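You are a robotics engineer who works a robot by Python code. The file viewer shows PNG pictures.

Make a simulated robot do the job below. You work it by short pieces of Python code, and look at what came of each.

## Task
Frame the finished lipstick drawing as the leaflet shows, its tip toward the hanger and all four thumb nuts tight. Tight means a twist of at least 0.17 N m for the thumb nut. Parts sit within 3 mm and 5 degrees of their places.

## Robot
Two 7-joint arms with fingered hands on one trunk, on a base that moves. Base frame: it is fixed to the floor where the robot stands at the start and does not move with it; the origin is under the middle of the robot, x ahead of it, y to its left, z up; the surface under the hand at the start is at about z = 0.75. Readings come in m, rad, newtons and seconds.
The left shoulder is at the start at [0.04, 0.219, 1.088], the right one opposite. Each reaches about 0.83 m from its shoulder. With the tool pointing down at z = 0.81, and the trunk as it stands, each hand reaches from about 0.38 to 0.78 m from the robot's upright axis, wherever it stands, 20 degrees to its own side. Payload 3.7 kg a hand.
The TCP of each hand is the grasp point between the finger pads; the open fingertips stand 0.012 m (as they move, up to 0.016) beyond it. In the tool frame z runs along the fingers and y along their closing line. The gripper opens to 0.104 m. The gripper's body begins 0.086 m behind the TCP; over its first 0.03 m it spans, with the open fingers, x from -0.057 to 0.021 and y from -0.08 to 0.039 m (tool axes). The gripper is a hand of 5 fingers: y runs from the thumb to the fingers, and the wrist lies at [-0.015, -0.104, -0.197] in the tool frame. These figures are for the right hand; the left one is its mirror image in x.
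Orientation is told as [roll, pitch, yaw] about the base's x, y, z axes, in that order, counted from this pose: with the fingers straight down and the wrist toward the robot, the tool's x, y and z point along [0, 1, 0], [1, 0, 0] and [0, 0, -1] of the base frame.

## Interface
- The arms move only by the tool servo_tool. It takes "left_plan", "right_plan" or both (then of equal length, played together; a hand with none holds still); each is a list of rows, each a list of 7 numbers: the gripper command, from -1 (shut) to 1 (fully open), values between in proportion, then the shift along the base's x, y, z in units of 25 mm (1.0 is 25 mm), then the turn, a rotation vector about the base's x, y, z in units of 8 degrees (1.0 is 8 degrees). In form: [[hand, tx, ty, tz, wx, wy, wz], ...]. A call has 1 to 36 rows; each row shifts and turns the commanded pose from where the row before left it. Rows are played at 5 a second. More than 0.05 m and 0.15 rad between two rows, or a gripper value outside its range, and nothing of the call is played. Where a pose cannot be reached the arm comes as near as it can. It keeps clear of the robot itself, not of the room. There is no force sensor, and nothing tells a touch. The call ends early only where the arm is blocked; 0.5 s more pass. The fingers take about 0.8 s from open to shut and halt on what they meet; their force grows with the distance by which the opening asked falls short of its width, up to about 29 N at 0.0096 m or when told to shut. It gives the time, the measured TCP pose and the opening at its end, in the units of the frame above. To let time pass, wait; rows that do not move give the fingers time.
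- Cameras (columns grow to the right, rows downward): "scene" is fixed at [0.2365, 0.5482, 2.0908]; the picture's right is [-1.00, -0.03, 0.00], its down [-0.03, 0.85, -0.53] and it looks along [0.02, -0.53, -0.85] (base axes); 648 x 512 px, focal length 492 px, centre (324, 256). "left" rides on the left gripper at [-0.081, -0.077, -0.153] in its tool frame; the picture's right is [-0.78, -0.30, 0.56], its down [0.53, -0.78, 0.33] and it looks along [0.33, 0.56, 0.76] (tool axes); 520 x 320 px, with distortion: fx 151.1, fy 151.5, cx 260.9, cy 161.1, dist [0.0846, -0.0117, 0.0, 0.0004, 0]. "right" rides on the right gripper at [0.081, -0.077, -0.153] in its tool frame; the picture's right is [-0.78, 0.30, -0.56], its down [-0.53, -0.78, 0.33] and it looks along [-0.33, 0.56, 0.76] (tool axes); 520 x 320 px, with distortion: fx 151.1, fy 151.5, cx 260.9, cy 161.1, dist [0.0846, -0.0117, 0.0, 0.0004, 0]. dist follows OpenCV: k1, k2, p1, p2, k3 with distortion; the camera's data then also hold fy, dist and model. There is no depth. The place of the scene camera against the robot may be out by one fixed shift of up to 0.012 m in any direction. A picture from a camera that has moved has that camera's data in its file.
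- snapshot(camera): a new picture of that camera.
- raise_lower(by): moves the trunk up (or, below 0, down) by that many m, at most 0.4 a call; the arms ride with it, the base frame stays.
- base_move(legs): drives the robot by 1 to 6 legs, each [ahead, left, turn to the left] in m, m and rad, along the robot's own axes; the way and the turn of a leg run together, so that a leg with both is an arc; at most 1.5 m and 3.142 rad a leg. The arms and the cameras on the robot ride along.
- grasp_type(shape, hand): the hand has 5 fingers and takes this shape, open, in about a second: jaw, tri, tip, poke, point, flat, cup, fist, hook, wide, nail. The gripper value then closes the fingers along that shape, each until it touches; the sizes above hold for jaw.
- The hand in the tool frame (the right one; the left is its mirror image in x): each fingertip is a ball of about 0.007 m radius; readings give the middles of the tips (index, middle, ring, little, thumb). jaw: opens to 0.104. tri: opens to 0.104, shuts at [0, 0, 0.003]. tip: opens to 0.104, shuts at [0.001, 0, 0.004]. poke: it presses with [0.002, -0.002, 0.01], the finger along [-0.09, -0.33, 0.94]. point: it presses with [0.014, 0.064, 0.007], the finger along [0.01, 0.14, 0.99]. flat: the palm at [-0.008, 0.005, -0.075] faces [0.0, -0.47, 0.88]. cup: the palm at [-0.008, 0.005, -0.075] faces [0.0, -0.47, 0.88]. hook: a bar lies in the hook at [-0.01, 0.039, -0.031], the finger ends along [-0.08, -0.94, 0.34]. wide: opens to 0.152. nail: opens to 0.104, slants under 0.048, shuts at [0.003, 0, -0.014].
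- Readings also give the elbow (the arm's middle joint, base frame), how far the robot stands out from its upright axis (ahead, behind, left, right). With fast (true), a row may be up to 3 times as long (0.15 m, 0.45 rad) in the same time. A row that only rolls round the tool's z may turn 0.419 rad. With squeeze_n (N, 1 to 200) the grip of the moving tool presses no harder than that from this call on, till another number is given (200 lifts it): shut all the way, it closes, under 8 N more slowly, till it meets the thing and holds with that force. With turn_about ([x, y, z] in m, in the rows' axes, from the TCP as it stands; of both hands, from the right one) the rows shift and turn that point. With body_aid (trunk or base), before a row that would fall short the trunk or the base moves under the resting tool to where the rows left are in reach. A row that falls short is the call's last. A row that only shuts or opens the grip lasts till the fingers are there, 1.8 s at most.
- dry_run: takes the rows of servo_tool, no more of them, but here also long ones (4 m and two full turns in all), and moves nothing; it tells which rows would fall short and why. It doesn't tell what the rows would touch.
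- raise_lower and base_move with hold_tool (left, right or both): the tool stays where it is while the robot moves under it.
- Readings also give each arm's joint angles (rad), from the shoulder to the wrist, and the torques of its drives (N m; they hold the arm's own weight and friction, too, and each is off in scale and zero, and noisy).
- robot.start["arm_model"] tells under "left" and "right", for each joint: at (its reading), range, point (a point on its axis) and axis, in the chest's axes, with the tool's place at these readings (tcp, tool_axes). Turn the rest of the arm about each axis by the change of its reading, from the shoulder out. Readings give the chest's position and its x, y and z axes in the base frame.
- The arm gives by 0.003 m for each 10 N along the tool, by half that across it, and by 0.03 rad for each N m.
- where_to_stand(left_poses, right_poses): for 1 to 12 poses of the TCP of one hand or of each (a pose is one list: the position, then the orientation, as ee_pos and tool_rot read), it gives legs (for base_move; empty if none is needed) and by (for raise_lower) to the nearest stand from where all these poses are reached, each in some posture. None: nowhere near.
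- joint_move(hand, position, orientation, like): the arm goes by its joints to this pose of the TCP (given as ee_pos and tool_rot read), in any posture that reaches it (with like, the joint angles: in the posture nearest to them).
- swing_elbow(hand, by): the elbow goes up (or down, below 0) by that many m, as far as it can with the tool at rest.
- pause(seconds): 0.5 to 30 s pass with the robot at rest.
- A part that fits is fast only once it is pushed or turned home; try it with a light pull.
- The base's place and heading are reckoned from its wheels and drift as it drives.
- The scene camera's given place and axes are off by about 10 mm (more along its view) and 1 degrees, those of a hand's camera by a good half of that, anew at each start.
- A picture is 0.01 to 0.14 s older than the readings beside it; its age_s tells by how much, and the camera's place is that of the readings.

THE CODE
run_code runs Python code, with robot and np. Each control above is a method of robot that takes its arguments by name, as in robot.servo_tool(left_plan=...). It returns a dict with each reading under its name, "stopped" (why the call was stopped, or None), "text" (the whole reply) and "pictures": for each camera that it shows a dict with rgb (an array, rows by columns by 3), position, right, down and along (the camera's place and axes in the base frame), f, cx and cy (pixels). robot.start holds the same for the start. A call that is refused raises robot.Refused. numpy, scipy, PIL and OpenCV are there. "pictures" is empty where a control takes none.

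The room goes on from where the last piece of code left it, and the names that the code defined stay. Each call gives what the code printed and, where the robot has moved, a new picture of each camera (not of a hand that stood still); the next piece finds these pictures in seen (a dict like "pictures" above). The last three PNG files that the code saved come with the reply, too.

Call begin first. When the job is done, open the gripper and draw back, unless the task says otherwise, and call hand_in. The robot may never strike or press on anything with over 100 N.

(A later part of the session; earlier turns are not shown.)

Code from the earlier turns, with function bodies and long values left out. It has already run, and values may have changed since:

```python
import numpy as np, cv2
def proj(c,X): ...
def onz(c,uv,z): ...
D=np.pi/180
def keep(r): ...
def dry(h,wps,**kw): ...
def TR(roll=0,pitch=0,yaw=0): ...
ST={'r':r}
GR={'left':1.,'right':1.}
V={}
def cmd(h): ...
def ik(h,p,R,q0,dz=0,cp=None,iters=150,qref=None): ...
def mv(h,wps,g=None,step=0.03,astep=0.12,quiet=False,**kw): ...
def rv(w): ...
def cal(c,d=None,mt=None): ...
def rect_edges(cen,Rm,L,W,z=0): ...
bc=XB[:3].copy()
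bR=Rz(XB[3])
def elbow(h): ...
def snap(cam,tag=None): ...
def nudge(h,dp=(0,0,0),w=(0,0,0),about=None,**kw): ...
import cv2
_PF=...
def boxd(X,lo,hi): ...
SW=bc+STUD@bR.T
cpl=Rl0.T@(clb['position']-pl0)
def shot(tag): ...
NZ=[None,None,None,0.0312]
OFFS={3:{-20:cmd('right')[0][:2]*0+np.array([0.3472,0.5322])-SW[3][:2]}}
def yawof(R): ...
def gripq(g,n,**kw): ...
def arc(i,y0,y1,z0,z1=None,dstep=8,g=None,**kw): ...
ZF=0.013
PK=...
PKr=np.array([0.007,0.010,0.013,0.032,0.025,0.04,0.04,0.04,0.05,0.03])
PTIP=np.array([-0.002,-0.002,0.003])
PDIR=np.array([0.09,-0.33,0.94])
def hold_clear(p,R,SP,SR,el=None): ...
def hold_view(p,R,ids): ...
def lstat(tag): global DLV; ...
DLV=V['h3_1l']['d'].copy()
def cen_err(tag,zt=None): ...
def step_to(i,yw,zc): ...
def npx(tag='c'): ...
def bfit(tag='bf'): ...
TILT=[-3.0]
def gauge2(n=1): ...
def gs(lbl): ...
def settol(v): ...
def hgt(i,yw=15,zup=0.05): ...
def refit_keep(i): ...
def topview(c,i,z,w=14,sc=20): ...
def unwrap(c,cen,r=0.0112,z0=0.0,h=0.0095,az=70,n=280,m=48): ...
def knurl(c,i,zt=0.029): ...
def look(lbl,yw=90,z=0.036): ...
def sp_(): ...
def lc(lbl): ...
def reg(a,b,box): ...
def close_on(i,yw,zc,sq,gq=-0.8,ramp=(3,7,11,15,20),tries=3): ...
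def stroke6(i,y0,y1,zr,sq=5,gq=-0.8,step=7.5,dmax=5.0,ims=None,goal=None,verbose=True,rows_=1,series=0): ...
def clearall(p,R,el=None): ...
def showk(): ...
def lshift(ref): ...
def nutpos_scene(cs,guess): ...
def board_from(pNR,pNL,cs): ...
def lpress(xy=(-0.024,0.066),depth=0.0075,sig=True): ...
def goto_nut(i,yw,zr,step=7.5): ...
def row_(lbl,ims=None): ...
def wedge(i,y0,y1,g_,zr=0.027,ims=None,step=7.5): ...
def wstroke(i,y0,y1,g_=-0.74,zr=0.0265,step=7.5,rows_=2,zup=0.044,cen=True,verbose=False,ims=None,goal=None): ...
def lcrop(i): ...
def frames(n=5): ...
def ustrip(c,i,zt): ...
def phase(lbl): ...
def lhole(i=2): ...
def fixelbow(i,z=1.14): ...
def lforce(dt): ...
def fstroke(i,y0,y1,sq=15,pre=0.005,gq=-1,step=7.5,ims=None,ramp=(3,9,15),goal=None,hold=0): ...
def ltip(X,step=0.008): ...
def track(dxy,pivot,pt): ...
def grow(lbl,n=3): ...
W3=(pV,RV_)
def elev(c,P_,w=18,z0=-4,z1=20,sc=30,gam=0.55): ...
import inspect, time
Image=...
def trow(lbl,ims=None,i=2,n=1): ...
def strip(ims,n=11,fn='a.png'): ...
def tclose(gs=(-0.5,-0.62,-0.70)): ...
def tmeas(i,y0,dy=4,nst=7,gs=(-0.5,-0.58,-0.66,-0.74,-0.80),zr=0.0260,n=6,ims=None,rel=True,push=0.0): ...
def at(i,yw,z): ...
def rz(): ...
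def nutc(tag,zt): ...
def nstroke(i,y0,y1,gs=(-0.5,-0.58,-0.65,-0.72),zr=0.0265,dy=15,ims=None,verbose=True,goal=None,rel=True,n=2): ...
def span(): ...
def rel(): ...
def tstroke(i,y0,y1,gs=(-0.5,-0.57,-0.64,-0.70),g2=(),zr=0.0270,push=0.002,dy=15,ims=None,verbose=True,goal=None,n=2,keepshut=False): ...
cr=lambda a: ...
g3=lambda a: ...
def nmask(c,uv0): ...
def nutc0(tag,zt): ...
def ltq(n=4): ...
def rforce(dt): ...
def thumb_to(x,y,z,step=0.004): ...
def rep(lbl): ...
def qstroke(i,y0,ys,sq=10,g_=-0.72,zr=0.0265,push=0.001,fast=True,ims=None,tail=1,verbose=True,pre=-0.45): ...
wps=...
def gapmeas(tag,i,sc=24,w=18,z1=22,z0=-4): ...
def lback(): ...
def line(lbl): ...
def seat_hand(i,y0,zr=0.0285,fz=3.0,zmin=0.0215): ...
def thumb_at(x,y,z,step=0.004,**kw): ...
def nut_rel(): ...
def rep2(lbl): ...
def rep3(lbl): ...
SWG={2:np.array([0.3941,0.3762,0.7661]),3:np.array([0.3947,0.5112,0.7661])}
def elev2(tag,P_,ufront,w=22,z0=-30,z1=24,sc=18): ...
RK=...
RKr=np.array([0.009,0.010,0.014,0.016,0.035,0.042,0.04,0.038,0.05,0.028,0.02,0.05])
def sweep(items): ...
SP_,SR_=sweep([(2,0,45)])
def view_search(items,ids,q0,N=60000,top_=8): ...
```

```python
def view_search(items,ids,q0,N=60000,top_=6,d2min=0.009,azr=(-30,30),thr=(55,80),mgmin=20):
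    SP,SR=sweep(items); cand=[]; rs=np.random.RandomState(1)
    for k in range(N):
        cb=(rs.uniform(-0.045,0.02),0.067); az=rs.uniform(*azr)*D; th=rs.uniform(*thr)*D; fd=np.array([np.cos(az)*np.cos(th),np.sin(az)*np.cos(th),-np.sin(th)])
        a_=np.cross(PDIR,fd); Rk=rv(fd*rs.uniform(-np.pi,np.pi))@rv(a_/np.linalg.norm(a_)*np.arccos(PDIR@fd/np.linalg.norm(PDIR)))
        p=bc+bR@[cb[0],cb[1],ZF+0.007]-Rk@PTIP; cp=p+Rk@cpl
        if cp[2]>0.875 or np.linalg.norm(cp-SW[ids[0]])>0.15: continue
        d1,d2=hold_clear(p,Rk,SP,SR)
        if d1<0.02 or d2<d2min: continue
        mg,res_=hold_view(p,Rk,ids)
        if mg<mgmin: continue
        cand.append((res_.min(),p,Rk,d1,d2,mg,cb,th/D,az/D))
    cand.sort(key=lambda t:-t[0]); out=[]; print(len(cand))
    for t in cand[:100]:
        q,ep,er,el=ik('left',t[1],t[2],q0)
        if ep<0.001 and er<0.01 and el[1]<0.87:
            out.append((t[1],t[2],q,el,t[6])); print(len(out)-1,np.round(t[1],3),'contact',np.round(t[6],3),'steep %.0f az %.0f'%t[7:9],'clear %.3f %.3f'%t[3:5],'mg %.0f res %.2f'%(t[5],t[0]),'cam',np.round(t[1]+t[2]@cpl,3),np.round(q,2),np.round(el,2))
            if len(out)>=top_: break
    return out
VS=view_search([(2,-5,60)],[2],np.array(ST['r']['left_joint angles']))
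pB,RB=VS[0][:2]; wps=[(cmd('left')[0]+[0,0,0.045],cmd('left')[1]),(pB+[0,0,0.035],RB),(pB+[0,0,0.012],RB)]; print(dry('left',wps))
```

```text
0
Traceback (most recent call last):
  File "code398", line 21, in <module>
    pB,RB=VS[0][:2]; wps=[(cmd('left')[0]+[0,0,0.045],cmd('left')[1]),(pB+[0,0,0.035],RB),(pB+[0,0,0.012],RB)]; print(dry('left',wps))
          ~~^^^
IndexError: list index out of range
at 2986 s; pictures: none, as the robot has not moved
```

```python
VS=view_search([(2,-5,60)],[2],np.array(ST['r']['left_joint angles']),d2min=0.006,mgmin=14)
for pB,RB,_,_,_ in VS[:3]:
    X=pB+PK@RB.T; print(np.round([(boxd(X-SW[3],(-0.012,-0.012,0),(0.012,0.012,0.03))-PKr)*1000,(X[:,2]-PKr-bc[2]-ZF)*1000]).astype(int).tolist())
pB,RB=VS[0][:2]; wps=[(cmd('left')[0]+[0,0,0.045],cmd('left')[1]),(pB+[0,0,0.035],RB),(pB+[0,0,0.012],RB)]; print(dry('left',wps))
```

```text
6
0 [0.491 0.514 0.79 ] contact [-0.004  0.067] steep 67 az 15 clear 0.033 0.006 mg 14 res 2.16 cam [0.319 0.477 0.844] [ 0.63  0.11 -1.03  1.15  0.12 -0.14  0.34] [0.02 0.67 0.93]
1 [0.495 0.514 0.79 ] contact [-0.     0.067] steep 66 az 5 clear 0.037 0.008 mg 18 res 2.06 cam [0.32  0.49  0.843] [ 0.71  0.14 -1.15  1.07  0.46 -0.01  0.16] [0.04 0.69 0.95]
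2 [0.491 0.514 0.79 ] contact [-0.004  0.067] steep 67 az 9 clear 0.032 0.006 mg 22 res 2.03 cam [0.318 0.484 0.846] [ 0.67  0.13 -1.08  1.12  0.31 -0.09  0.24] [0.03 0.68 0.94]
3 [0.482 0.515 0.79 ] contact [-0.013  0.067] steep 70 az 24 clear 0.021 0.006 mg 35 res 2.03 cam [0.317 0.465 0.855] [ 0.65  0.14 -1.09  1.23 -0.1  -0.31  0.64] [0.02 0.68 0.94]
4 [0.491 0.514 0.79 ] contact [-0.003  0.067] steep 66 az 8 clear 0.037 0.007 mg 19 res 1.94 cam [0.317 0.491 0.843] [ 0.72  0.15 -1.16  1.1   0.42 -0.04  0.18] [0.03 0.69 0.95]
5 [0.482 0.515 0.79 ] contact [-0.013  0.067] steep 70 az 23 clear 0.023 0.007 mg 30 res 1.87 cam [0.314 0.474 0.854] [ 0.68  0.15 -1.12  1.22  0.09 -0.26  0.45] [0.03 0.69 0.94]
[[72, 62, 62, 38, 6, 46, 30, 54, 83, 71], [0, 22, 48, 37, 18, 57, 42, 54, 51, 46]]
[[76, 65, 64, 41, 8, 47, 30, 53, 81, 66], [0, 22, 48, 34, 16, 55, 38, 48, 44, 44]]
[[72, 62, 62, 39, 6, 47, 31, 55, 83, 71], [0, 22, 48, 36, 17, 57, 41, 52, 50, 48]]
every row is in reach
left fingertips at the last pose, as now bent (base frame): [[0.648, 0.295, 0.798], [0.623, 0.323, 0.835], [0.628, 0.34, 0.841], [0.631, 0.352, 0.846], [0.618, 0.309, 0.829]]
at 2986 s; pictures: scene
```

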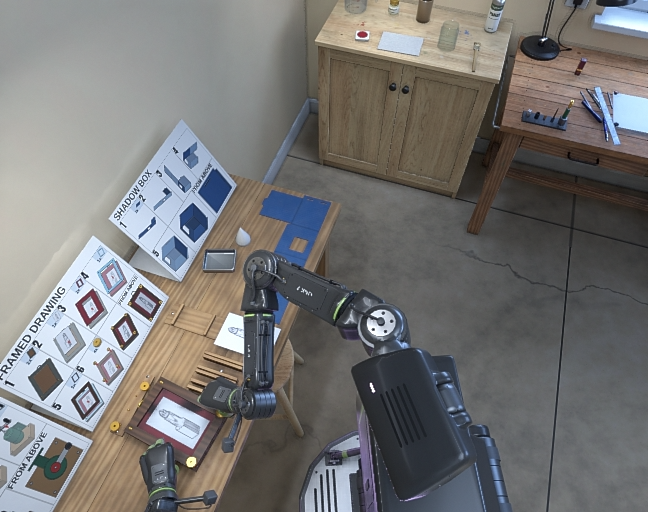

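```python
gripq(-0.3,2); TILT[0]=-2.0; mv('right',[at(2,0,0.06)],step=0.008,astep=0.08,quiet=True); arc(2,0,37.5,0.06)
pB,RB=VS[2][:2]; RA_old=cmd('left')[1]
mv('left',[(cmd('left')[0]+[0,0,0.04],cmd('left')[1]),(pB+[0,0,0.03],RB)],step=0.012,astep=0.08); mv('left',[(pB+[0,0,0.012],RB)],step=0.005)
lpress(xy=(-0.004,0.066),depth=0.0095); print(elbow('left'))
snap('left','w'); V['w']['d']=DLV.copy(); cl=cal('w'); print(proj(cl,SW[2]+[0,0,0.024]))
Image.fromarray(np.asarray(cl['rgb'])).resize((1560,960),Image.LANCZOS).save('/tmp/b.png')
```

```text
left p [0.4913 0.5137 0.8177] rpy [  8.3 -38.3 -25.7] err [ 0.4 -0.7 -2.2  0.3  0.2  0.1] open 0.0002 q [ 0.7   0.17 -1.09  1.24  0.23 -0.19  0.35] t 2992.7
left p [0.4902 0.5141 0.7988] rpy [  8.4 -38.4 -25.8] err [-0.7 -0.3 -3.1  0.3  0.1 -0.1] open 0.0002 q [ 0.68  0.15 -1.09  1.18  0.22 -0.14  0.34] t 2993.9
l1 cmd z 801.9 err [-0.7 -0.3 -3.1] tip on board [-1.7 67.1 29. ] tip in tool [-2.3  0.7  3.6] tq [11.6 -4.2  4.8  7.3 -0.2  1.5  0.2]
[-2.4 -0.9 -9. ]
l2 cmd z 796.0 err [ 0.5  0.2 -3.9] tip on board [-3.1 65.8 23.1] tip in tool [-2.3  0.7  3.6] tq [11.5 -4.3  4.6  7.5 -0.3  1.6  0.2]
l4 cmd z 782.4 err [0.3 1.8 3.9] tip on board [-4.4 66.6 16.4] tip in tool [-2.2  2.   3.8] tq [ 6.8 -0.7  0.9  2.6 -0.2 -1.2  0.1]
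[0.025  0.6852 0.9364]
[[452.3102  60.195 ]]
at 2997 s; pictures: scene, right, left, a.png, b.png
```

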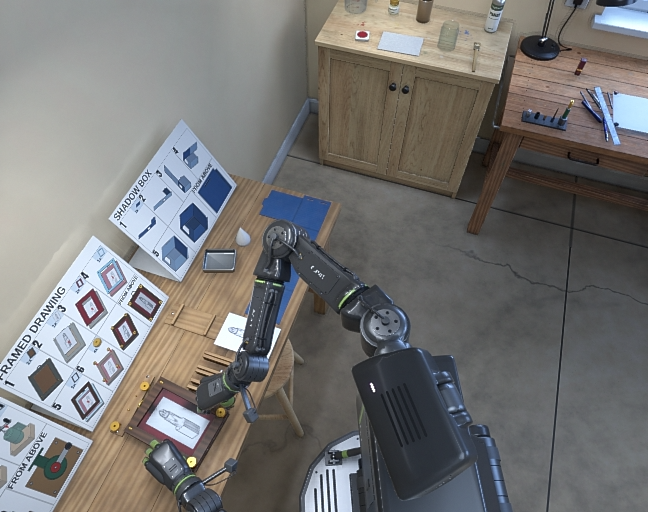

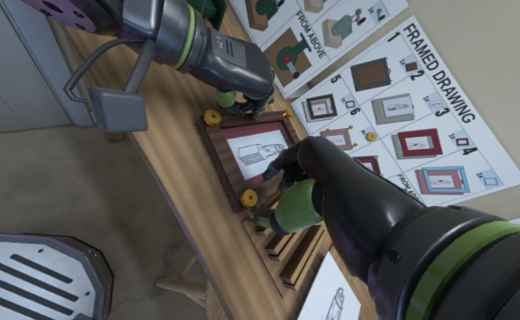

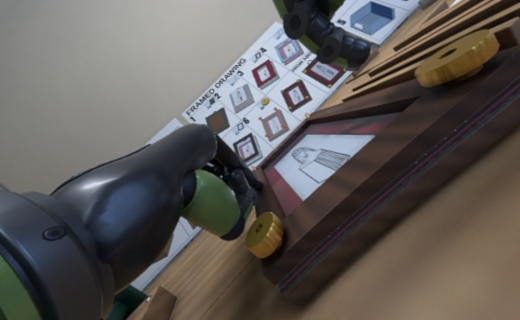

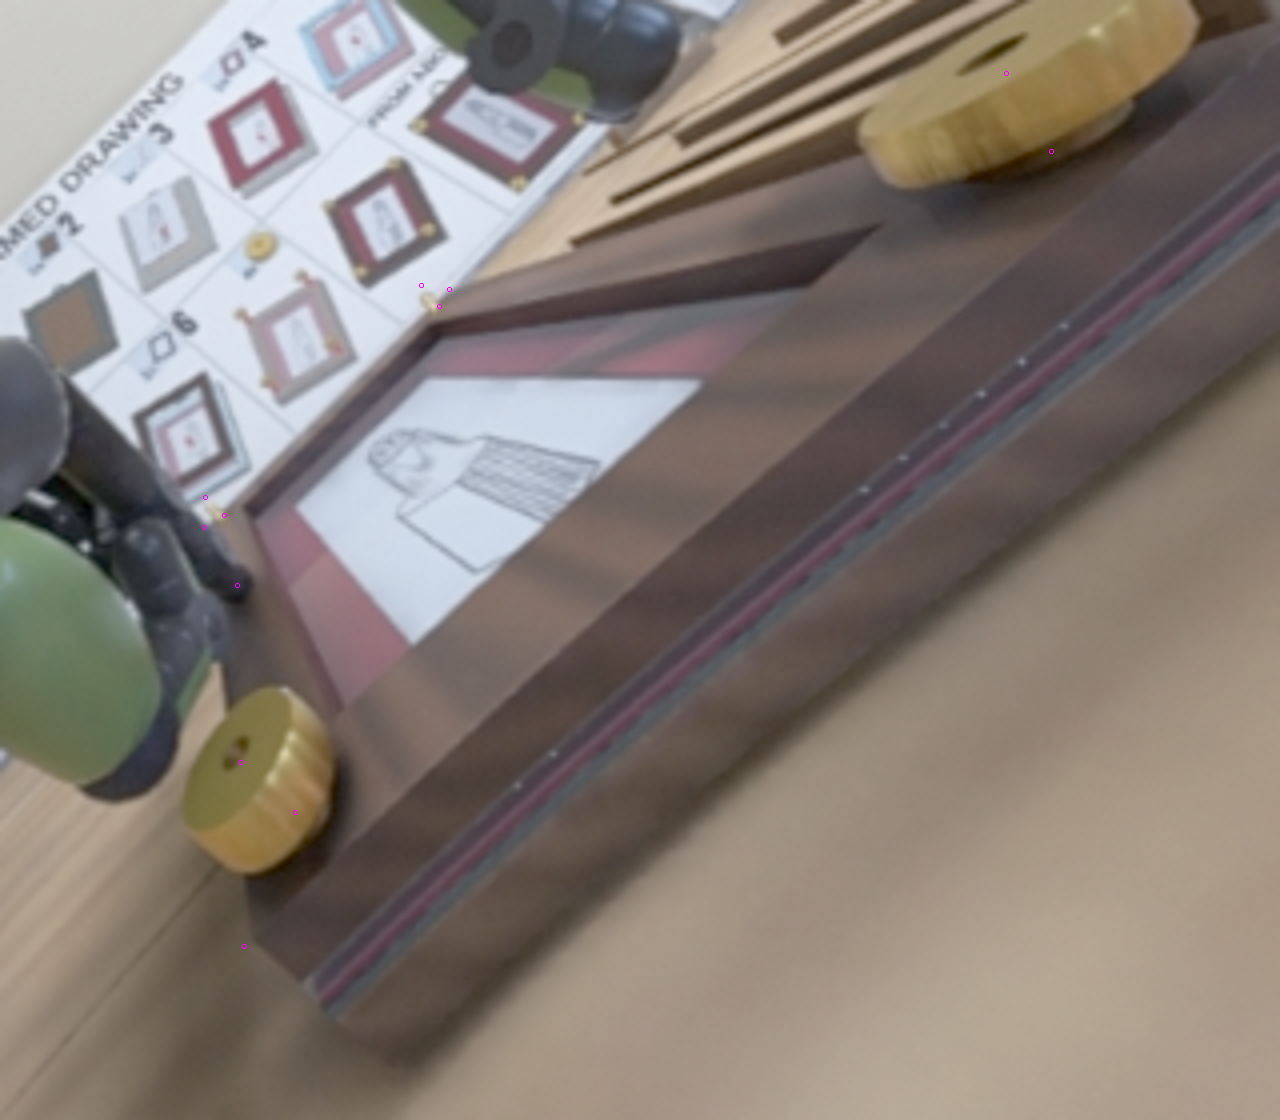

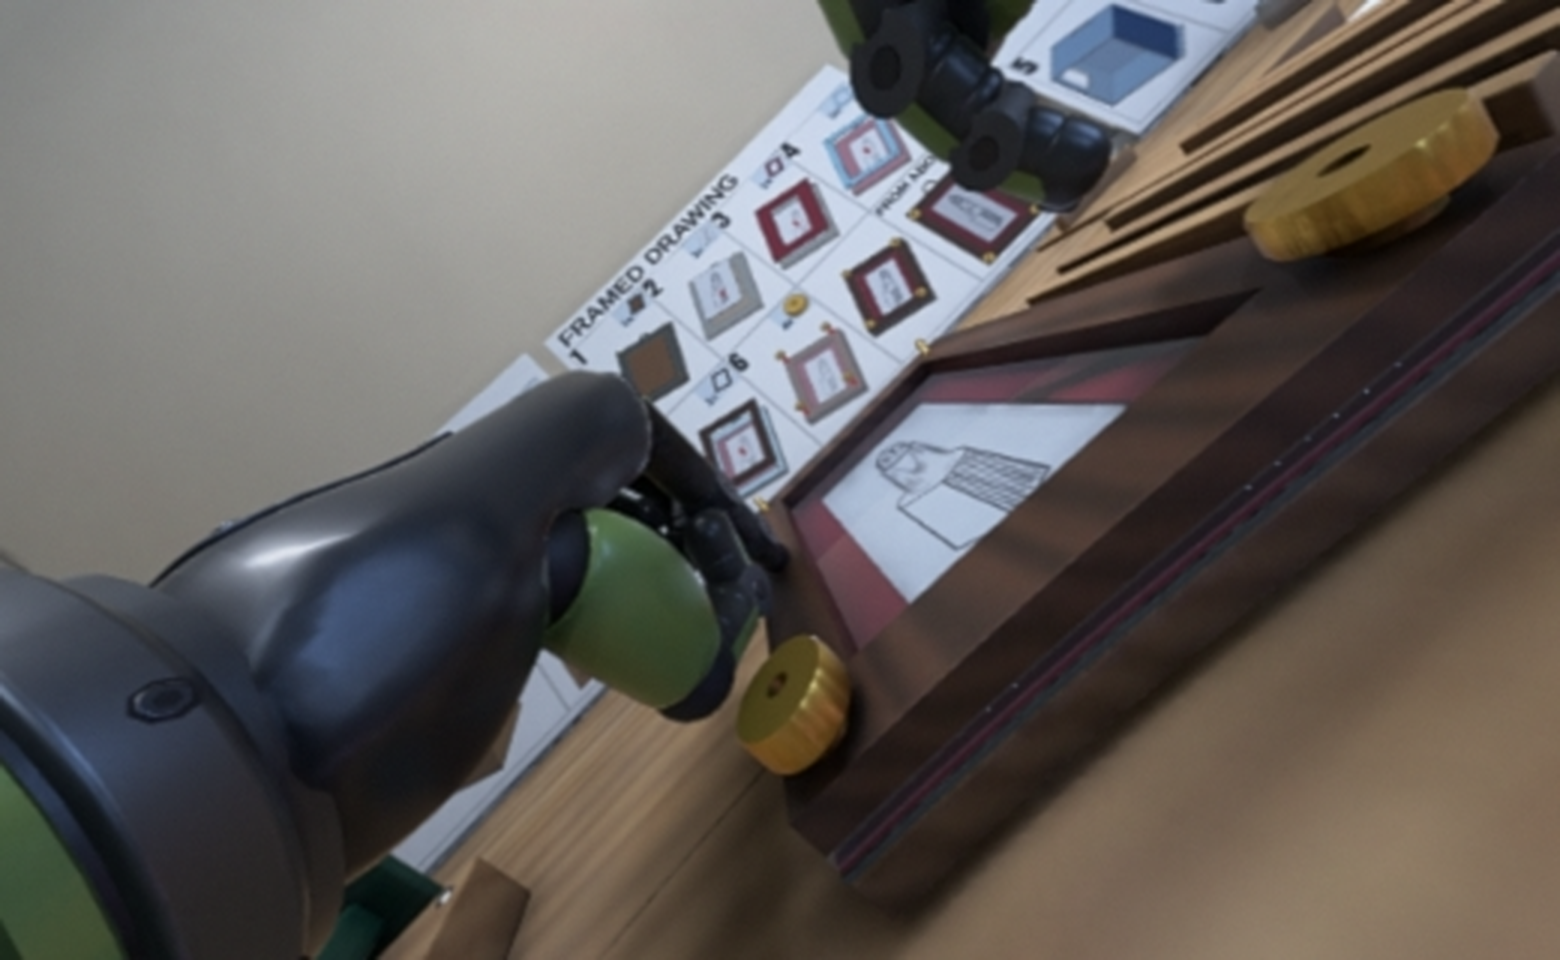

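```python
def rect(c,P_,w=34,h0=-14,h1=20,sc=7,gam=0.6):
    d=P_-c['position']; d/=np.linalg.norm(d); s=np.cross(d,[0,0,1]); s/=np.linalg.norm(s); u_=np.cross(s,d); xx,zz=np.meshgrid(np.arange(-w*sc,w*sc)/sc,np.arange(h1*sc,h0*sc,-1)/sc)
    uv=proj(c,P_+np.outer(xx.ravel(),s)/1000+np.outer(zz.ravel(),u_)/1000).astype(np.float32)
    return cv2.remap((255*(np.asarray(c['rgb'])/255.)**gam).astype(np.uint8),uv[:,0].reshape(xx.shape),uv[:,1].reshape(xx.shape),cv2.INTER_CUBIC)
HC={2:np.array([448.,53.])}; ZTOP={2:0.0302}
def holec(c,i):
    g=cv2.GaussianBlur(np.asarray(c['rgb']).astype(np.float32)[...,:2].mean(2),(0,0),0.7); uv=HC[i].copy()
    for _ in range(3):
        x,y=int(round(uv[0])),int(round(uv[1])); P_=g[y-7:y+8,x-12:x+13]; yy,xx=np.mgrid[y-7:y+8,x-12:x+13]; a_=-0.45; dx,dy=xx-uv[0],yy-uv[1]; e_=((dx*np.cos(a_)+dy*np.sin(a_))/12)**2+((-dx*np.sin(a_)+dy*np.cos(a_))/4.5)**2
        dk=np.maximum(np.median(P_[e_<1])-P_,0)*(e_<1); dk=np.maximum(dk-0.35*dk.max(),0); uv=np.array([(dk*xx).sum(),(dk*yy).sum()])/dk.sum()
    HC[i]=uv; return uv
PH=[]
def kph(lbl,i=2,ims=None):
    snap('left','w'); V['w']['d']=DLV.copy(); c=cal('w'); uv=holec(c,i); cen=np.ravel(onz(c,[uv],bc[2]+ZTOP[i]))[:3]
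    u=unwrap(c,cen,az=80,n=480,m=40); v=u.mean(2); v=(v-cv2.GaussianBlur(v,(0,0),sigmaX=20,sigmaY=0.1)); pr=v[12:28].mean(0); a=np.linspace(-80,80,480); out=[]
    for lo,hi in ((-60,-20),(-20,20),(20,60)): m=(a>=lo)&(a<hi); z=(pr[m]*np.exp(-2j*np.pi*a[m]/20)).mean(); out.append('%5.1f(%.1f)'%(-np.angle(z)/2/np.pi*20,abs(z)))
    print('   %-7s phase'%lbl,' '.join(out),'hole',np.round(uv,1),'cen',np.round((cen-SW[i])[:2]*1000,1))
    PH.append(np.hstack([np.clip(u*1.5,0,255),np.repeat(np.clip(128+v*14,0,255)[...,None],3,2)]).astype(np.uint8))
    if ims is not None: ims.append(rect(c,cen-[0,0,0.005]))
    return pr
ims=[]; kph('start',ims=ims)
m_=np.mean(list(OFFS[2].values()),0)
for kk in OFFS[2]: OFFS[2][kk]=OFFS[2][kk]-m_+np.array([0.001,-0.004])
zc=goto_nut(2,7.5,0.0275); t_0=ST['r']['time_s']; shot('ref'); line('open'); kph('open',ims=ims)
for g_ in (-0.42,-0.5,-0.57): gripq(g_,1,squeeze_n=30); line('%.2f'%g_); kph('%.2f'%g_,ims=ims)
strip(ims,3); Image.fromarray(cv2.resize(np.vstack(PH),None,fx=1.5,fy=1.5)).save('/tmp/b.png')
```

```text
start   phase   5.6(2.4)  -5.0(1.4)   3.8(0.2) hole [448.4  52.6] cen [-2.9  3.8]
    open  t 0.0 nut [0.9 0.1] span 51.8 open 34.0 read 29.7 err [2.  0.2] ye -0.15 Mz 0.09 F [0.5 0.4 0.3] tips [[0.3, 25.7, 3.9], [0.0, -26.1, 2.4]] [-0.0, -0.0]
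   open    phase   6.0(2.9)  -5.2(0.7)   5.0(1.2) hole [445.7  52.6] cen [-2.2  3.5]
    -0.42 t 0.7 nut [0.8 0.2] span 41.9 open 31.2 read 29.7 err [1.8 0.2] ye -0.14 Mz 0.02 F [0.5 2.  2.9] tips [[0.3, 21.1, 3.0], [-0.1, -20.8, 3.5]] [-0.2, -0.2]
   -0.42   phase   6.1(2.6)  -5.0(0.7)   4.1(1.8) hole [445.1  52.7] cen [-1.8  3.3]
    -0.50 t 1.6 nut [0.8 0.9] span 37.7 open 23.3 read 29.7 err [1.7 0.2] ye -0.14 Mz -0.01 F [0.4 0.6 1.4] tips [[-1.0, 18.6, 4.7], [0.4, -19.1, 2.6]] [-0.2, -0.3]
   -0.50   phase   6.4(2.7)  -4.3(0.8)   4.2(2.3) hole [444.9  52.7] cen [-1.8  3.3]
    -0.57 t 1.9 nut [0.7 0.3] span 37.7 open 21.6 read 29.7 err [1.8 0.1] ye -0.14 Mz -0.03 F [-0.2 -0.1  0.1] tips [[-1.0, 18.6, 4.7], [0.4, -19.1, 2.6]] [-0.2, -0.3]
   -0.57   phase   6.5(2.4)  -4.8(0.6)   4.2(1.9) hole [444.9  52.8] cen [-1.8  3.3]
at 3005 s; pictures: scene, right, a.png, b.png
```

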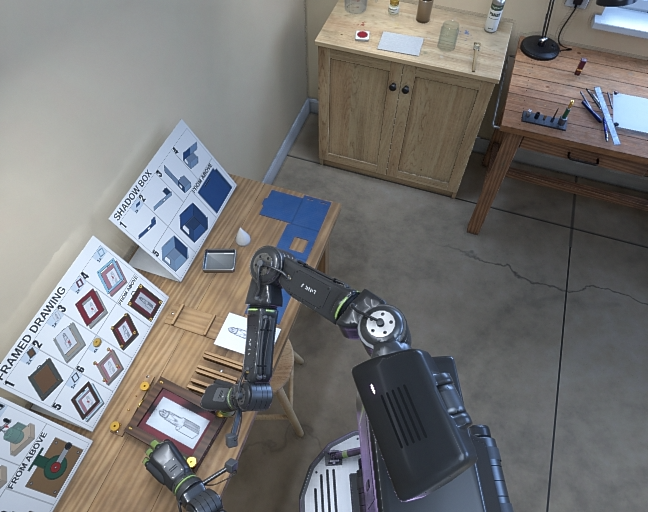

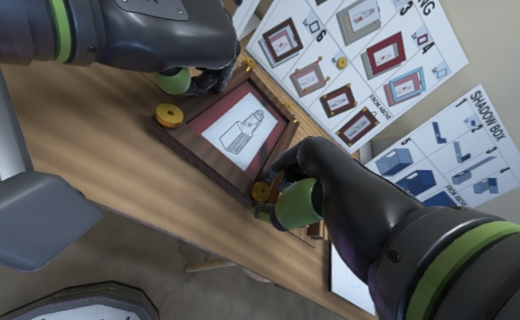

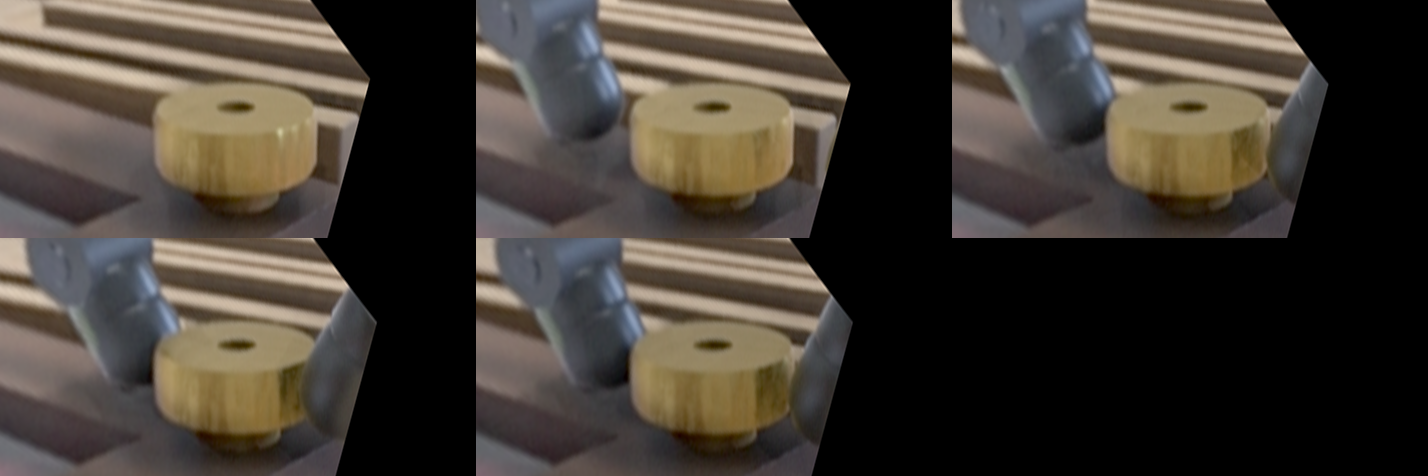

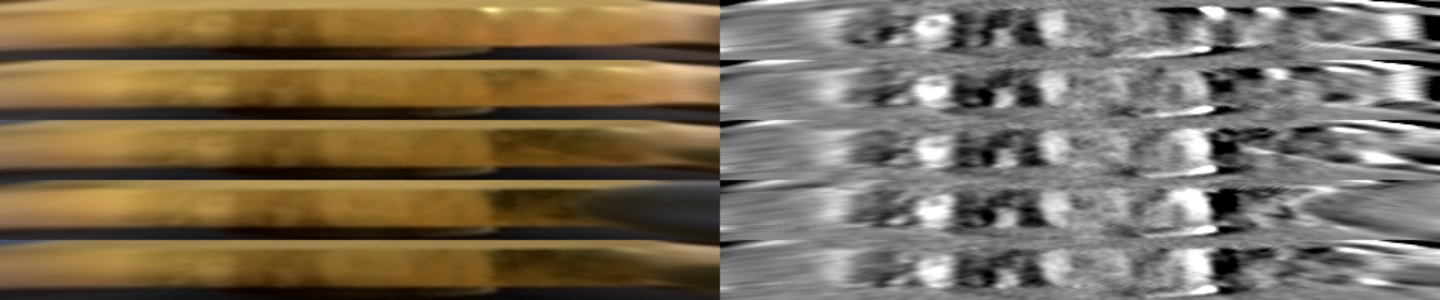

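```python
gripq(-0.3,1); zc-=0.0032; step_to(2,7.5,zc); arc(2,7.5,30,zc); ims=[]; PH=[]; t_0=ST['r']['time_s']
line('open'); kph('open',ims=ims)
for g_ in (-0.42,-0.5,-0.57,-0.63): gripq(g_,1,squeeze_n=30)
keep(robot.pause(seconds=0.5)); n1=line('shut'); kph('shut',ims=ims)
for y in (25,20,15,10,5):
    if abs(n1[0]-1)>3.5 or rz()>0.03: break
    step_to(2,y,zc); n1=line('y%d'%y); kph('y%d'%y,ims=ims)
rel(); line('open'); kph('open',ims=ims)
strip(ims,3); Image.fromarray(cv2.resize(np.vstack(PH),None,fx=1.5,fy=1.5)).save('/tmp/b.png')
```

```text
open  t 0.0 nut [-2.3  0.8] span 52.6 open 36.9 read 25.1 err [1.8 1.5] ye -0.14 Mz -0.04 F [0.4 0.5 0.5] tips [[-0.4, 26.2, 4.3], [0.9, -26.4, 3.4]] [-0.2, -0.2]
   open    phase   7.5(1.5)  -4.3(1.2)   3.6(1.4) hole [444.8  53. ] cen [-1.9  3.6]
    shut  t 4.2 nut [-1.2  1.5] span 33.8 open 21.9 read 25.8 err [1.2 0.9] ye -0.37 Mz -0.04 F [ 0.1  1.1 -1.3] tips [[0.3, 16.1, 3.2], [0.3, -17.7, 3.1]] [-0.4, -0.5]
   shut    phase   8.6(1.1)  -3.9(1.4)   2.0(2.2) hole [444.3  52.9] cen [-1.8  3.4]
    y25   t 4.9 nut [-1.5  1.4] span 32.4 open 20.6 read 25.9 err [1.2 1.5] ye -0.06 Mz -0.02 F [-0.2  1.5 -0.6] tips [[0.7, 14.7, 3.3], [0.3, -17.7, 3.1]] [-0.1, -0.1]
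   y25     phase   6.3(1.8)  -5.3(1.3)   0.4(1.6) hole [445.3  52.6] cen [-2.   3.5]
    y20   t 5.6 nut [-1.8  1.5] span 32.9 open 21.3 read 26.0 err [1.7 1.3] ye -0.09 Mz 0.01 F [-1.3  2.8  1.9] tips [[0.1, 15.2, 3.2], [0.3, -17.7, 3.1]] [-0.0, -0.1]
   y20     phase  -2.2(2.7)   2.0(0.2)  -9.5(1.8) hole [445.8  52.4] cen [-2.3  3.6]
    y15   t 7.0 nut [-1.1  3. ] span 31.4 open 18.7 read 26.5 err [1.6 0.2] ye -0.08 Mz 0.01 F [ 0.3 -0.1  3.5] tips [[1.5, 16.0, 4.5], [-0.1, -15.4, 2.4]] [-0.2, -0.2]
   y15     phase  -7.3(2.1)  -7.3(0.5)   7.7(1.9) hole [445.1  52.8] cen [-2.1  3.6]
    y10   t 7.7 nut [-2.5  3.2] span 33.9 open 22.7 read 26.7 err [0.5 1.5] ye -0.06 Mz 0.05 F [-0.7  0.7  3.7] tips [[2.0, 17.0, 3.3], [-0.3, -16.9, 2.9]] [0.2, -0.6]
   y10     phase  -9.9(2.0)  -9.0(0.8)   3.5(1.9) hole [445.1  52.5] cen [-2.   3.3]
    open  t 9.9 nut [-4.   2.5] span 56.5 open 43.0 read 24.3 err [1.7 0.6] ye -0.12 Mz -0.08 F [-0.9 -0.   3.1] tips [[-0.5, 31.3, 4.2], [0.1, -25.2, 3.8]] [-0.1, 0.0]
   open    phase   7.5(3.0)  -5.4(0.1)   2.9(1.1) hole [446.3  52.4] cen [-2.5  3.7]
at 3018 s; pictures: scene, right, a.png, b.png
```

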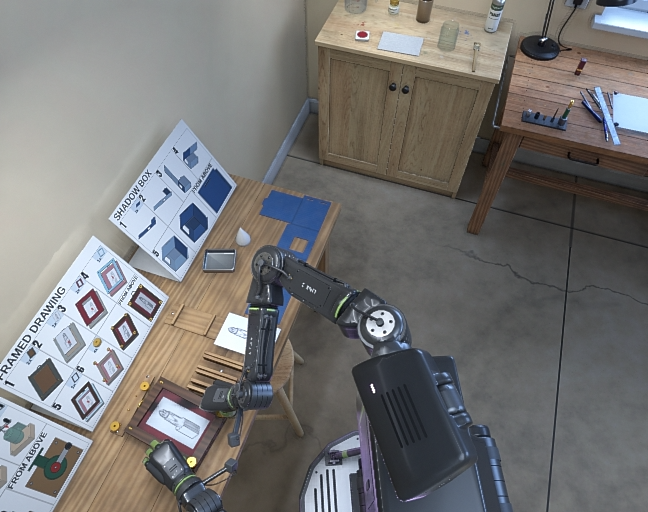

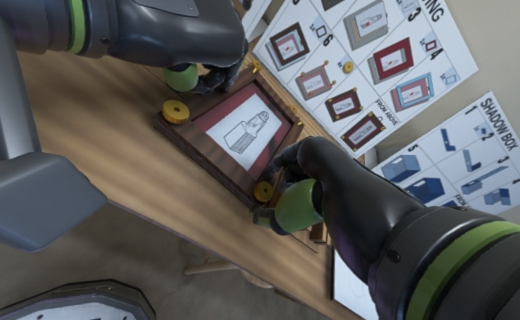

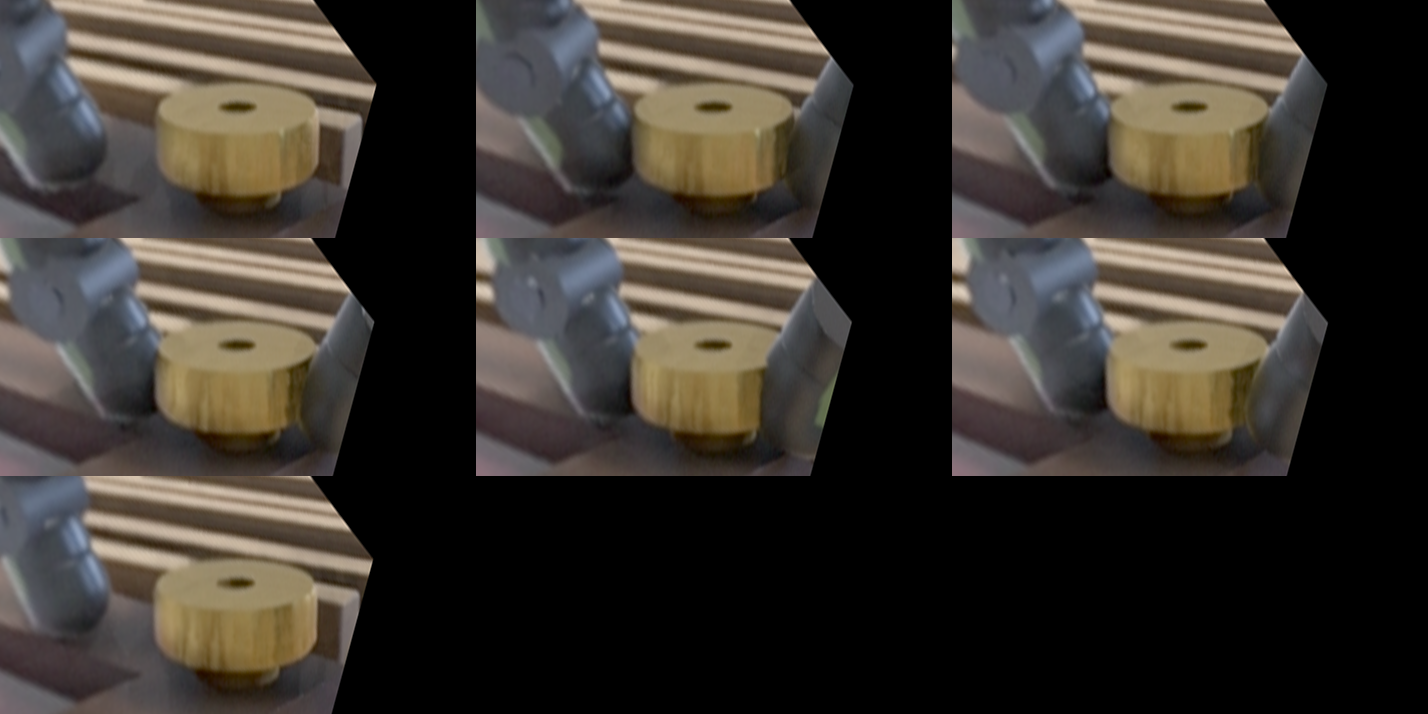

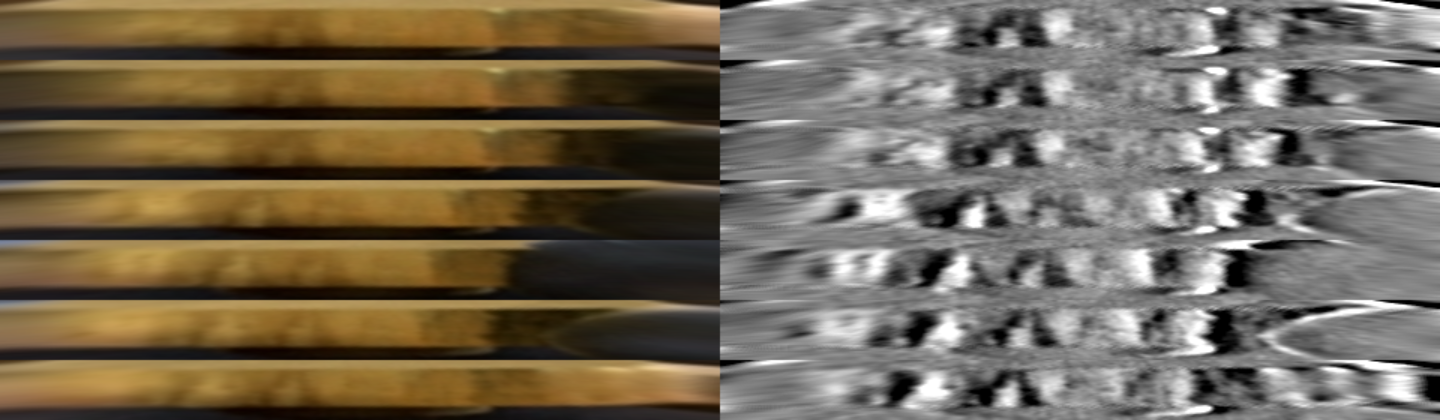

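```python
print(zc); ZC={2:zc}
def centre2(i,yw,zc,tol=0.001):
    for k in range(4):
        snap('right','c'); e,n_=cen_err('c',rz()-NZ[i]+0.0015); assert 220<n_<420 and np.linalg.norm(e)<0.008,('lost the nut',e,n_)
        for kk in OFFS[i]: OFFS[i][kk]=OFFS[i][kk]+(0.7 if np.linalg.norm(e)>tol else 0.2)*e
        if np.linalg.norm(e)<tol: break
        step_to(i,yw,zc)
    return e
def lstroke(i,y0,y1,gs=(-0.42,-0.5,-0.57,-0.63),seg=3,dstep=7.5,ims=None,track=True):
    global t_0
    t_0=ST['r']['time_s']; zc=ZC[i]; yc=yawof(cmd('right')[1])
    if GR['right']<-0.4: rel()
    step_to(i,yc,zc+0.004); arc(i,yc,y0+7.5,zc+0.004); step_to(i,y0,zc+0.001); centre2(i,y0,zc+0.001); step_to(i,y0,zc); shot('ref'); n0=npx()[0]
    if track: kph('before',i)
    for g_ in gs: gripq(g_,1,squeeze_n=30)
    n1=line('shut'); why='end'; y=y0
    while y>y1+0.1:
        if np.hypot(*(n1-n0))>4 or rz()>0.030 or ST['r']['stopped']: why='drift'; break
        y2=max(y-seg*dstep,y1); arc(i,y,y2,zc,dstep=dstep+0.1); y=y2; n1=line('y%.0f'%y)
        if track: kph('y%.0f'%y,i,ims)
    if np.hypot(*(n1-n0))>4 or rz()>0.030: why='drift'
    rel(); return why
ims=[]; PH=[]
for k in range(3):
    why=lstroke(2,52.5,7.5,ims=ims); print(why)
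    if why!='end': break
strip(ims,3); Image.fromarray(cv2.resize(np.vstack(PH),None,fx=1.5,fy=1.5)).save('/tmp/b.png')
```

```text
0.02356857802978222
   before  phase  10.0(0.8)  -4.5(1.7)  -1.6(1.8) hole [446.   52.7] cen [-2.4  3.8]
    shut  t 10.1 nut [2.5 0.9] span 28.2 open 21.0 read 25.1 err [2.7 0.8] ye -0.17 Mz 0.03 F [2.4 1.3 2.1] tips [[1.8, 13.4, 2.2], [-3.2, -14.8, 1.7]] [-1.0, -1.1]
    y30   t 11.9 nut [1.  1.4] span 32.3 open 21.8 read 25.2 err [0.6 1.6] ye -0.06 Mz -0.02 F [-1.9 -0.2  4.7] tips [[3.1, 14.6, 3.3], [-0.4, -17.7, 2.6]] [-0.0, -1.1]
   y30     phase   0.8(2.6)   9.6(1.2)  -5.6(1.9) hole [441.9  54.1] cen [0.3 2. ]
    y8    t 13.7 nut [3.9 1.3] span 32.8 open 22.2 read 25.6 err [ 0.6 -0.1] ye -0.14 Mz -0.13 F [4.  0.2 5.9] tips [[0.4, 16.5, 2.6], [-0.9, -16.3, 2.9]] [0.8, 0.9]
   y8      phase   2.4(1.5)  -8.6(0.2)  -8.8(0.5) hole [435.6  52.9] cen [ 7.8 -7. ]
end
   before  phase   7.1(3.2) -10.0(0.3)  -8.0(0.7) hole [431.6  52.4] cen [11.1 -6.8]
    shut  t 8.3 nut [3.4 1.3] span 33.9 open 22.3 read 24.3 err [ 2.9 -1.4] ye -0.41 Mz -0.05 F [4.8 2.9 2.1] tips [[0.8, 16.2, 4.4], [-2.4, -17.7, 3.1]] [-0.2, 0.5]
    y30   t 9.4 nut [2.6 1.9] span 32.2 open 19.8 read 26.1 err [ 1.1 -0.8] ye -0.13 Mz 0.07 F [3.1 2.5 1.9] tips [[1.5, 15.6, 3.2], [-3.4, -16.6, 3.4]] [-0.3, -0.5]
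   y30     phase   0.5(0.9)   4.8(0.3)   3.0(0.7) hole [431.5  53.3] cen [10.2 -6.5]
    y8    t 10.8 nut [4.  2.9] span 29.2 open 15.1 read 25.5 err [1.  0.9] ye -0.25 Mz 0.01 F [1.  0.9 4.6] tips [[0.9, 14.9, 4.1], [-0.7, -14.3, 3.0]] [-0.7, -0.6]
   y8      phase   7.1(0.5)  -2.6(0.3)  -8.7(0.7) hole [434.8  51.7] cen [ 8.3 -7. ]
end
   before  phase  -9.6(0.1)   4.5(0.5)   3.3(0.4) hole [435.1  49.2] cen [ 8.5 -7.6]
    shut  t 9.1 nut [12.1  2.1] span 21.0 open 18.6 read 25.7 err [ 4.8 -1. ] ye -0.58 Mz -0.18 F [ 7.6 -5.4  4.2] tips [[0.7, 12.5, 3.1], [-2.1, -8.5, 1.6]] [-2.2, 5.8]
drift
at 3058 s; pictures: scene, right, a.png, b.png
```

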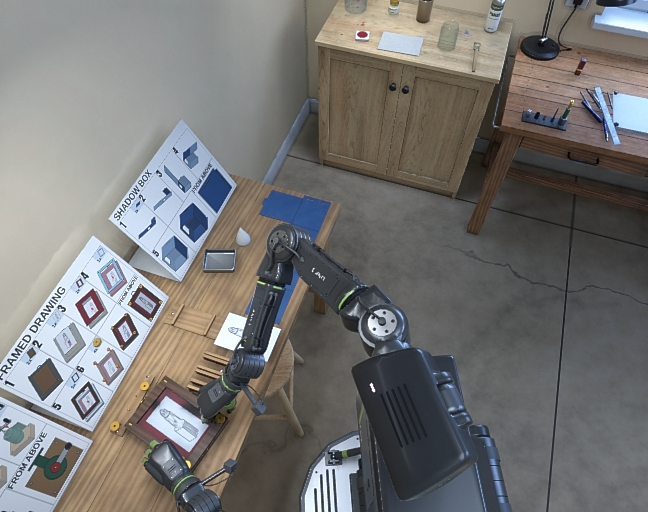

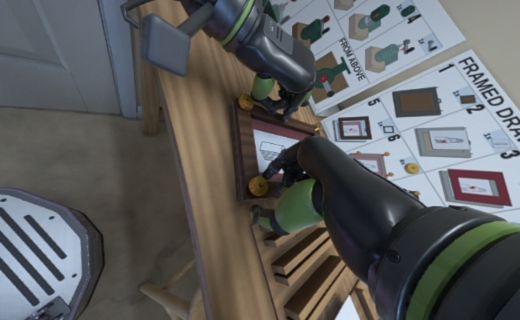

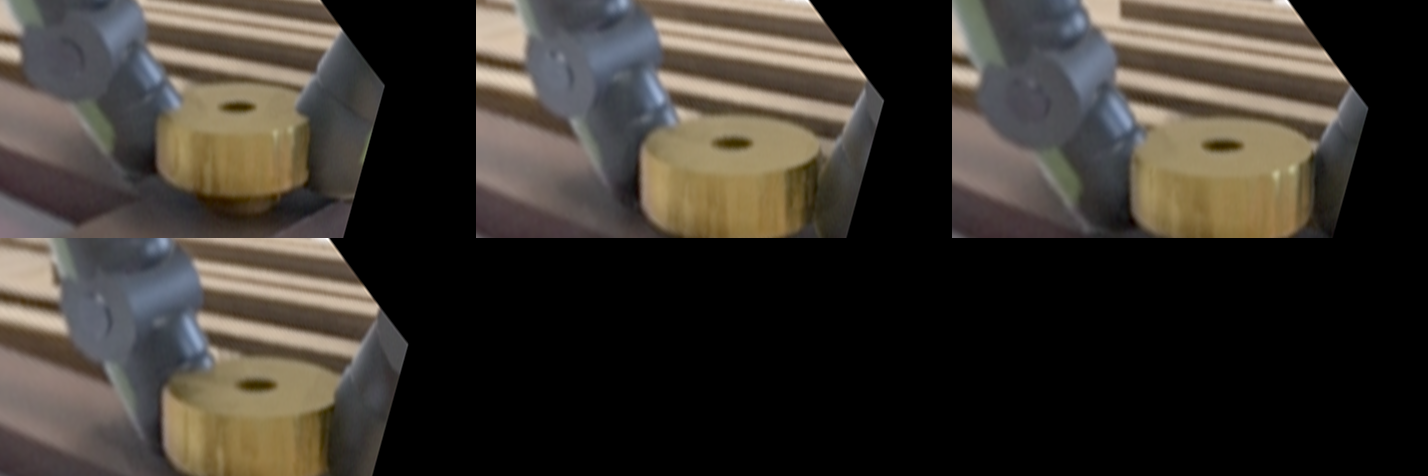

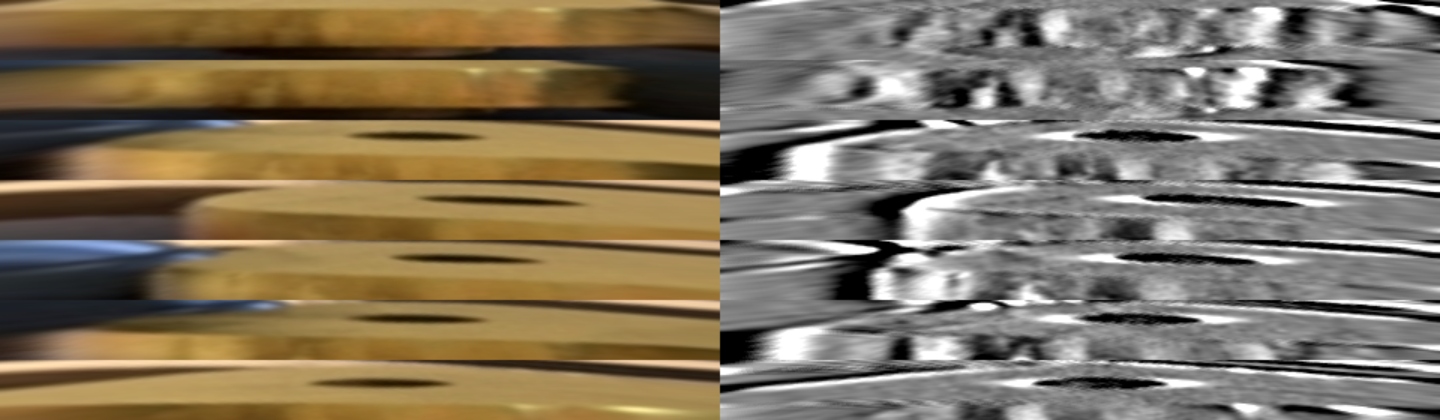

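```python
step_to(2,52.5,0.05); old=SW[2].copy(); bfit(); bfit()
m_=np.mean(list(OFFS[2].values()),0)
for kk in OFFS[2]: OFFS[2][kk]=OFFS[2][kk]-m_+np.array([0.001,-0.004])
print(SW[2]); lstat('a'); nudge('left',(0,0,0.016),step=0.004)
TILT[0]=-1.0; ZC[2]=0.0245
step_to(2,52.5,0.045); centre2(2,52.5,0.045,0.002); mv('right',[at(2,52.5,ZC[2]+0.001)],step=0.005,quiet=True); centre2(2,52.5,ZC[2]+0.001); t_0=ST['r']['time_s']; shot('ref'); line('open')
gripq(-0.42,1); gripq(-0.53,1); n1=line('shut')
d_=np.array([0.399,0.369])-SW[2][:2]; print(d_)
if abs(n1[0]-1)<3:
    nudge('right',np.r_[d_,0],step=0.004); line('moved')
rel(); nudge('right',(0,0,0.025),step=0.006); track(d_,np.array([0.515,0.355,bc[2]]),SW[2].copy())
```

```text
board [491.5 449.3] yaw -9.30 n [33] med 0.27
   studs moved [[6.8, -6.0], [-5.8, -4.6], [-3.7, 13.3], [8.9, 11.8]]
   board [491.5 449.3] yaw -9.31 n [33] med 0.26
   studs moved [[0.0, -0.0], [-0.0, -0.0], [-0.0, 0.0], [0.0, 0.0]]
[0.3862 0.3982 0.7661]
Traceback (most recent call last):
  File "code193", line 8, in hloc
    _=locate(tag,E=asmE(c),sig=sig,mask=m,verbose=verbose); return cal(tag)
                   ~~~~^^^
  File "code227", line 3, in asmE
    E=box_sil(c,bc+[0,0,(ZF-0.014)/2],bR,ZF+0.014,None,'dark')
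  File "code57", line 15, in box_sil
    A=rect_edges(cen,R,dims[0],dims[1],s*t/2); Bk=rect_edges(cen,R,dims[0],dims[1],-s*t/2)
  File "code401", line 2, in rect
    d=P_-c['position']; d/=np.linalg.norm(d); s=np.cross(d,[0,0,1]); s/=np.linalg.norm(s); u_=np.cross(s,d); xx,zz=np.meshgrid(np.arange(-w*sc,w*sc)/sc,np.arange(h1*sc,h0*sc,-1)/sc)
         ~^^^^^^^^^^^^
IndexError: only integers, slices (`:`), ellipsis (`...`), numpy.newaxis (`None`) and integer or boolean arrays are valid indices
at 3059 s; pictures: scene, right
```

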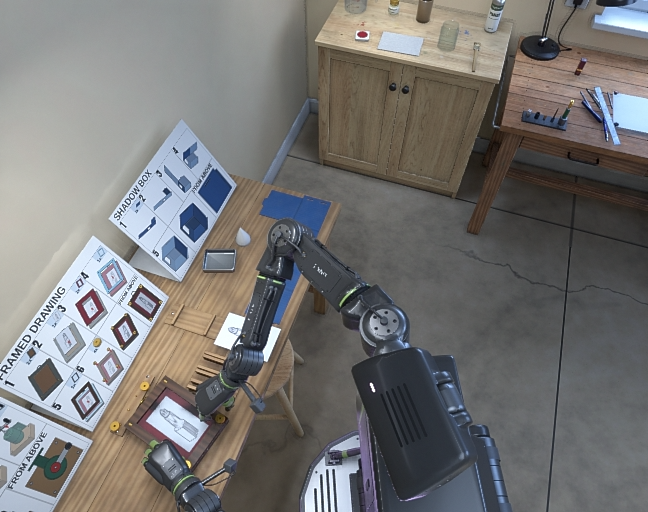

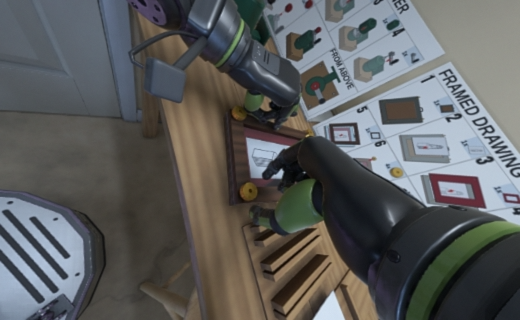

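```python
import types
print(type(_PF), 'rect' in _PF, len(_PF))
new=['rect','line','rep','rel','span','kph','holec','nmask','centre2','lstroke','trow','tclose','rforce','ltq','elev2','HC','PH','ZC','ZTOP','NC','SH','RK','GV','PARK','T0','Rt','QL','VS','cr','g3','bx','PA2','SHF','pB','RB','X','Y','m','g','c','a','b','d','o','p','R','y','z','x','k','n','r','im','mm','ed','F','ok','ks','am','cs','cl','uv','ff','tw']
def names(co):
    s=set(co.co_names)
    for k_ in co.co_consts:
        if isinstance(k_,types.CodeType): s|=names(k_)
    return s
import dis
def gl(co):
    s={i_.argval for i_ in dis.get_instructions(co) if i_.opname=='LOAD_GLOBAL'}
    for k_ in co.co_consts:
        if isinstance(k_,types.CodeType): s|=gl(k_)
    return s
for nm,fn in list(globals().items()):
    if isinstance(fn,types.FunctionType) and fn.__code__.co_filename.startswith('code') and int(fn.__code__.co_filename[4:])<350:
        u_=gl(fn.__code__)&set(new)
        if u_: print(nm,fn.__code__.co_filename,u_)
del fn
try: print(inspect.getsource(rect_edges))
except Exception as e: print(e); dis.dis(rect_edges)
```

```text
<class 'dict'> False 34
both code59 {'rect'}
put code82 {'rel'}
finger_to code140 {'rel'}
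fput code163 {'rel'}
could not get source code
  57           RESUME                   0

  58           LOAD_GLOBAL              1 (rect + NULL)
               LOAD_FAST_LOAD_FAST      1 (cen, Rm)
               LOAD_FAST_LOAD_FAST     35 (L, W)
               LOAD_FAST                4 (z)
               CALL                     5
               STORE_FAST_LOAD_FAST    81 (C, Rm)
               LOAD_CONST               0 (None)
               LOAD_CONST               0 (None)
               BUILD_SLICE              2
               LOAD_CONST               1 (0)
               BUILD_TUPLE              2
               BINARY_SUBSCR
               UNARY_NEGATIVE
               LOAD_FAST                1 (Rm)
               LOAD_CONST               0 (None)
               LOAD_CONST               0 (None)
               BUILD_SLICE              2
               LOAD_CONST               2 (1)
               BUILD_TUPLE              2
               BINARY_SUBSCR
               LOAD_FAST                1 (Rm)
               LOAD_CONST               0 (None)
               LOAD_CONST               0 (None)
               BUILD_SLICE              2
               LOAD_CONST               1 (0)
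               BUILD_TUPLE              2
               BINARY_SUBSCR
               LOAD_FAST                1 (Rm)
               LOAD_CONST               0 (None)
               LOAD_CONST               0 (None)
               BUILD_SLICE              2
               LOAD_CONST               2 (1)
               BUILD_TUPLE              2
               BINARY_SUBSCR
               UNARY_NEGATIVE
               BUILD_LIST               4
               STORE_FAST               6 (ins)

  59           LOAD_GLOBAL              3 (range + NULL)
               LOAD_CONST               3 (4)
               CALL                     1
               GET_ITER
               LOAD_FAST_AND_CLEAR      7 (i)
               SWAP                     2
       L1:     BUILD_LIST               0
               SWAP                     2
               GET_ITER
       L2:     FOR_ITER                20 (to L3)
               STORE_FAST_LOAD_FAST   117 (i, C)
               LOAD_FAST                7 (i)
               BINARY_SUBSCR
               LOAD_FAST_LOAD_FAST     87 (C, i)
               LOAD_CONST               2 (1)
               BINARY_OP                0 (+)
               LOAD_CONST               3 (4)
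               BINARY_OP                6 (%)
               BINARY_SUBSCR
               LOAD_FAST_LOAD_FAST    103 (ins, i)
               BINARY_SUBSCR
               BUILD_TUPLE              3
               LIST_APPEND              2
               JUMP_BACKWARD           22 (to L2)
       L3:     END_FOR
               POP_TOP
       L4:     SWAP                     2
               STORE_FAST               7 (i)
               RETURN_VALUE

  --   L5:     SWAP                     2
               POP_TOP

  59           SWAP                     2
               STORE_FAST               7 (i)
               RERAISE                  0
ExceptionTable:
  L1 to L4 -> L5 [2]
at 3059 s; pictures: none, as the robot has not moved
```

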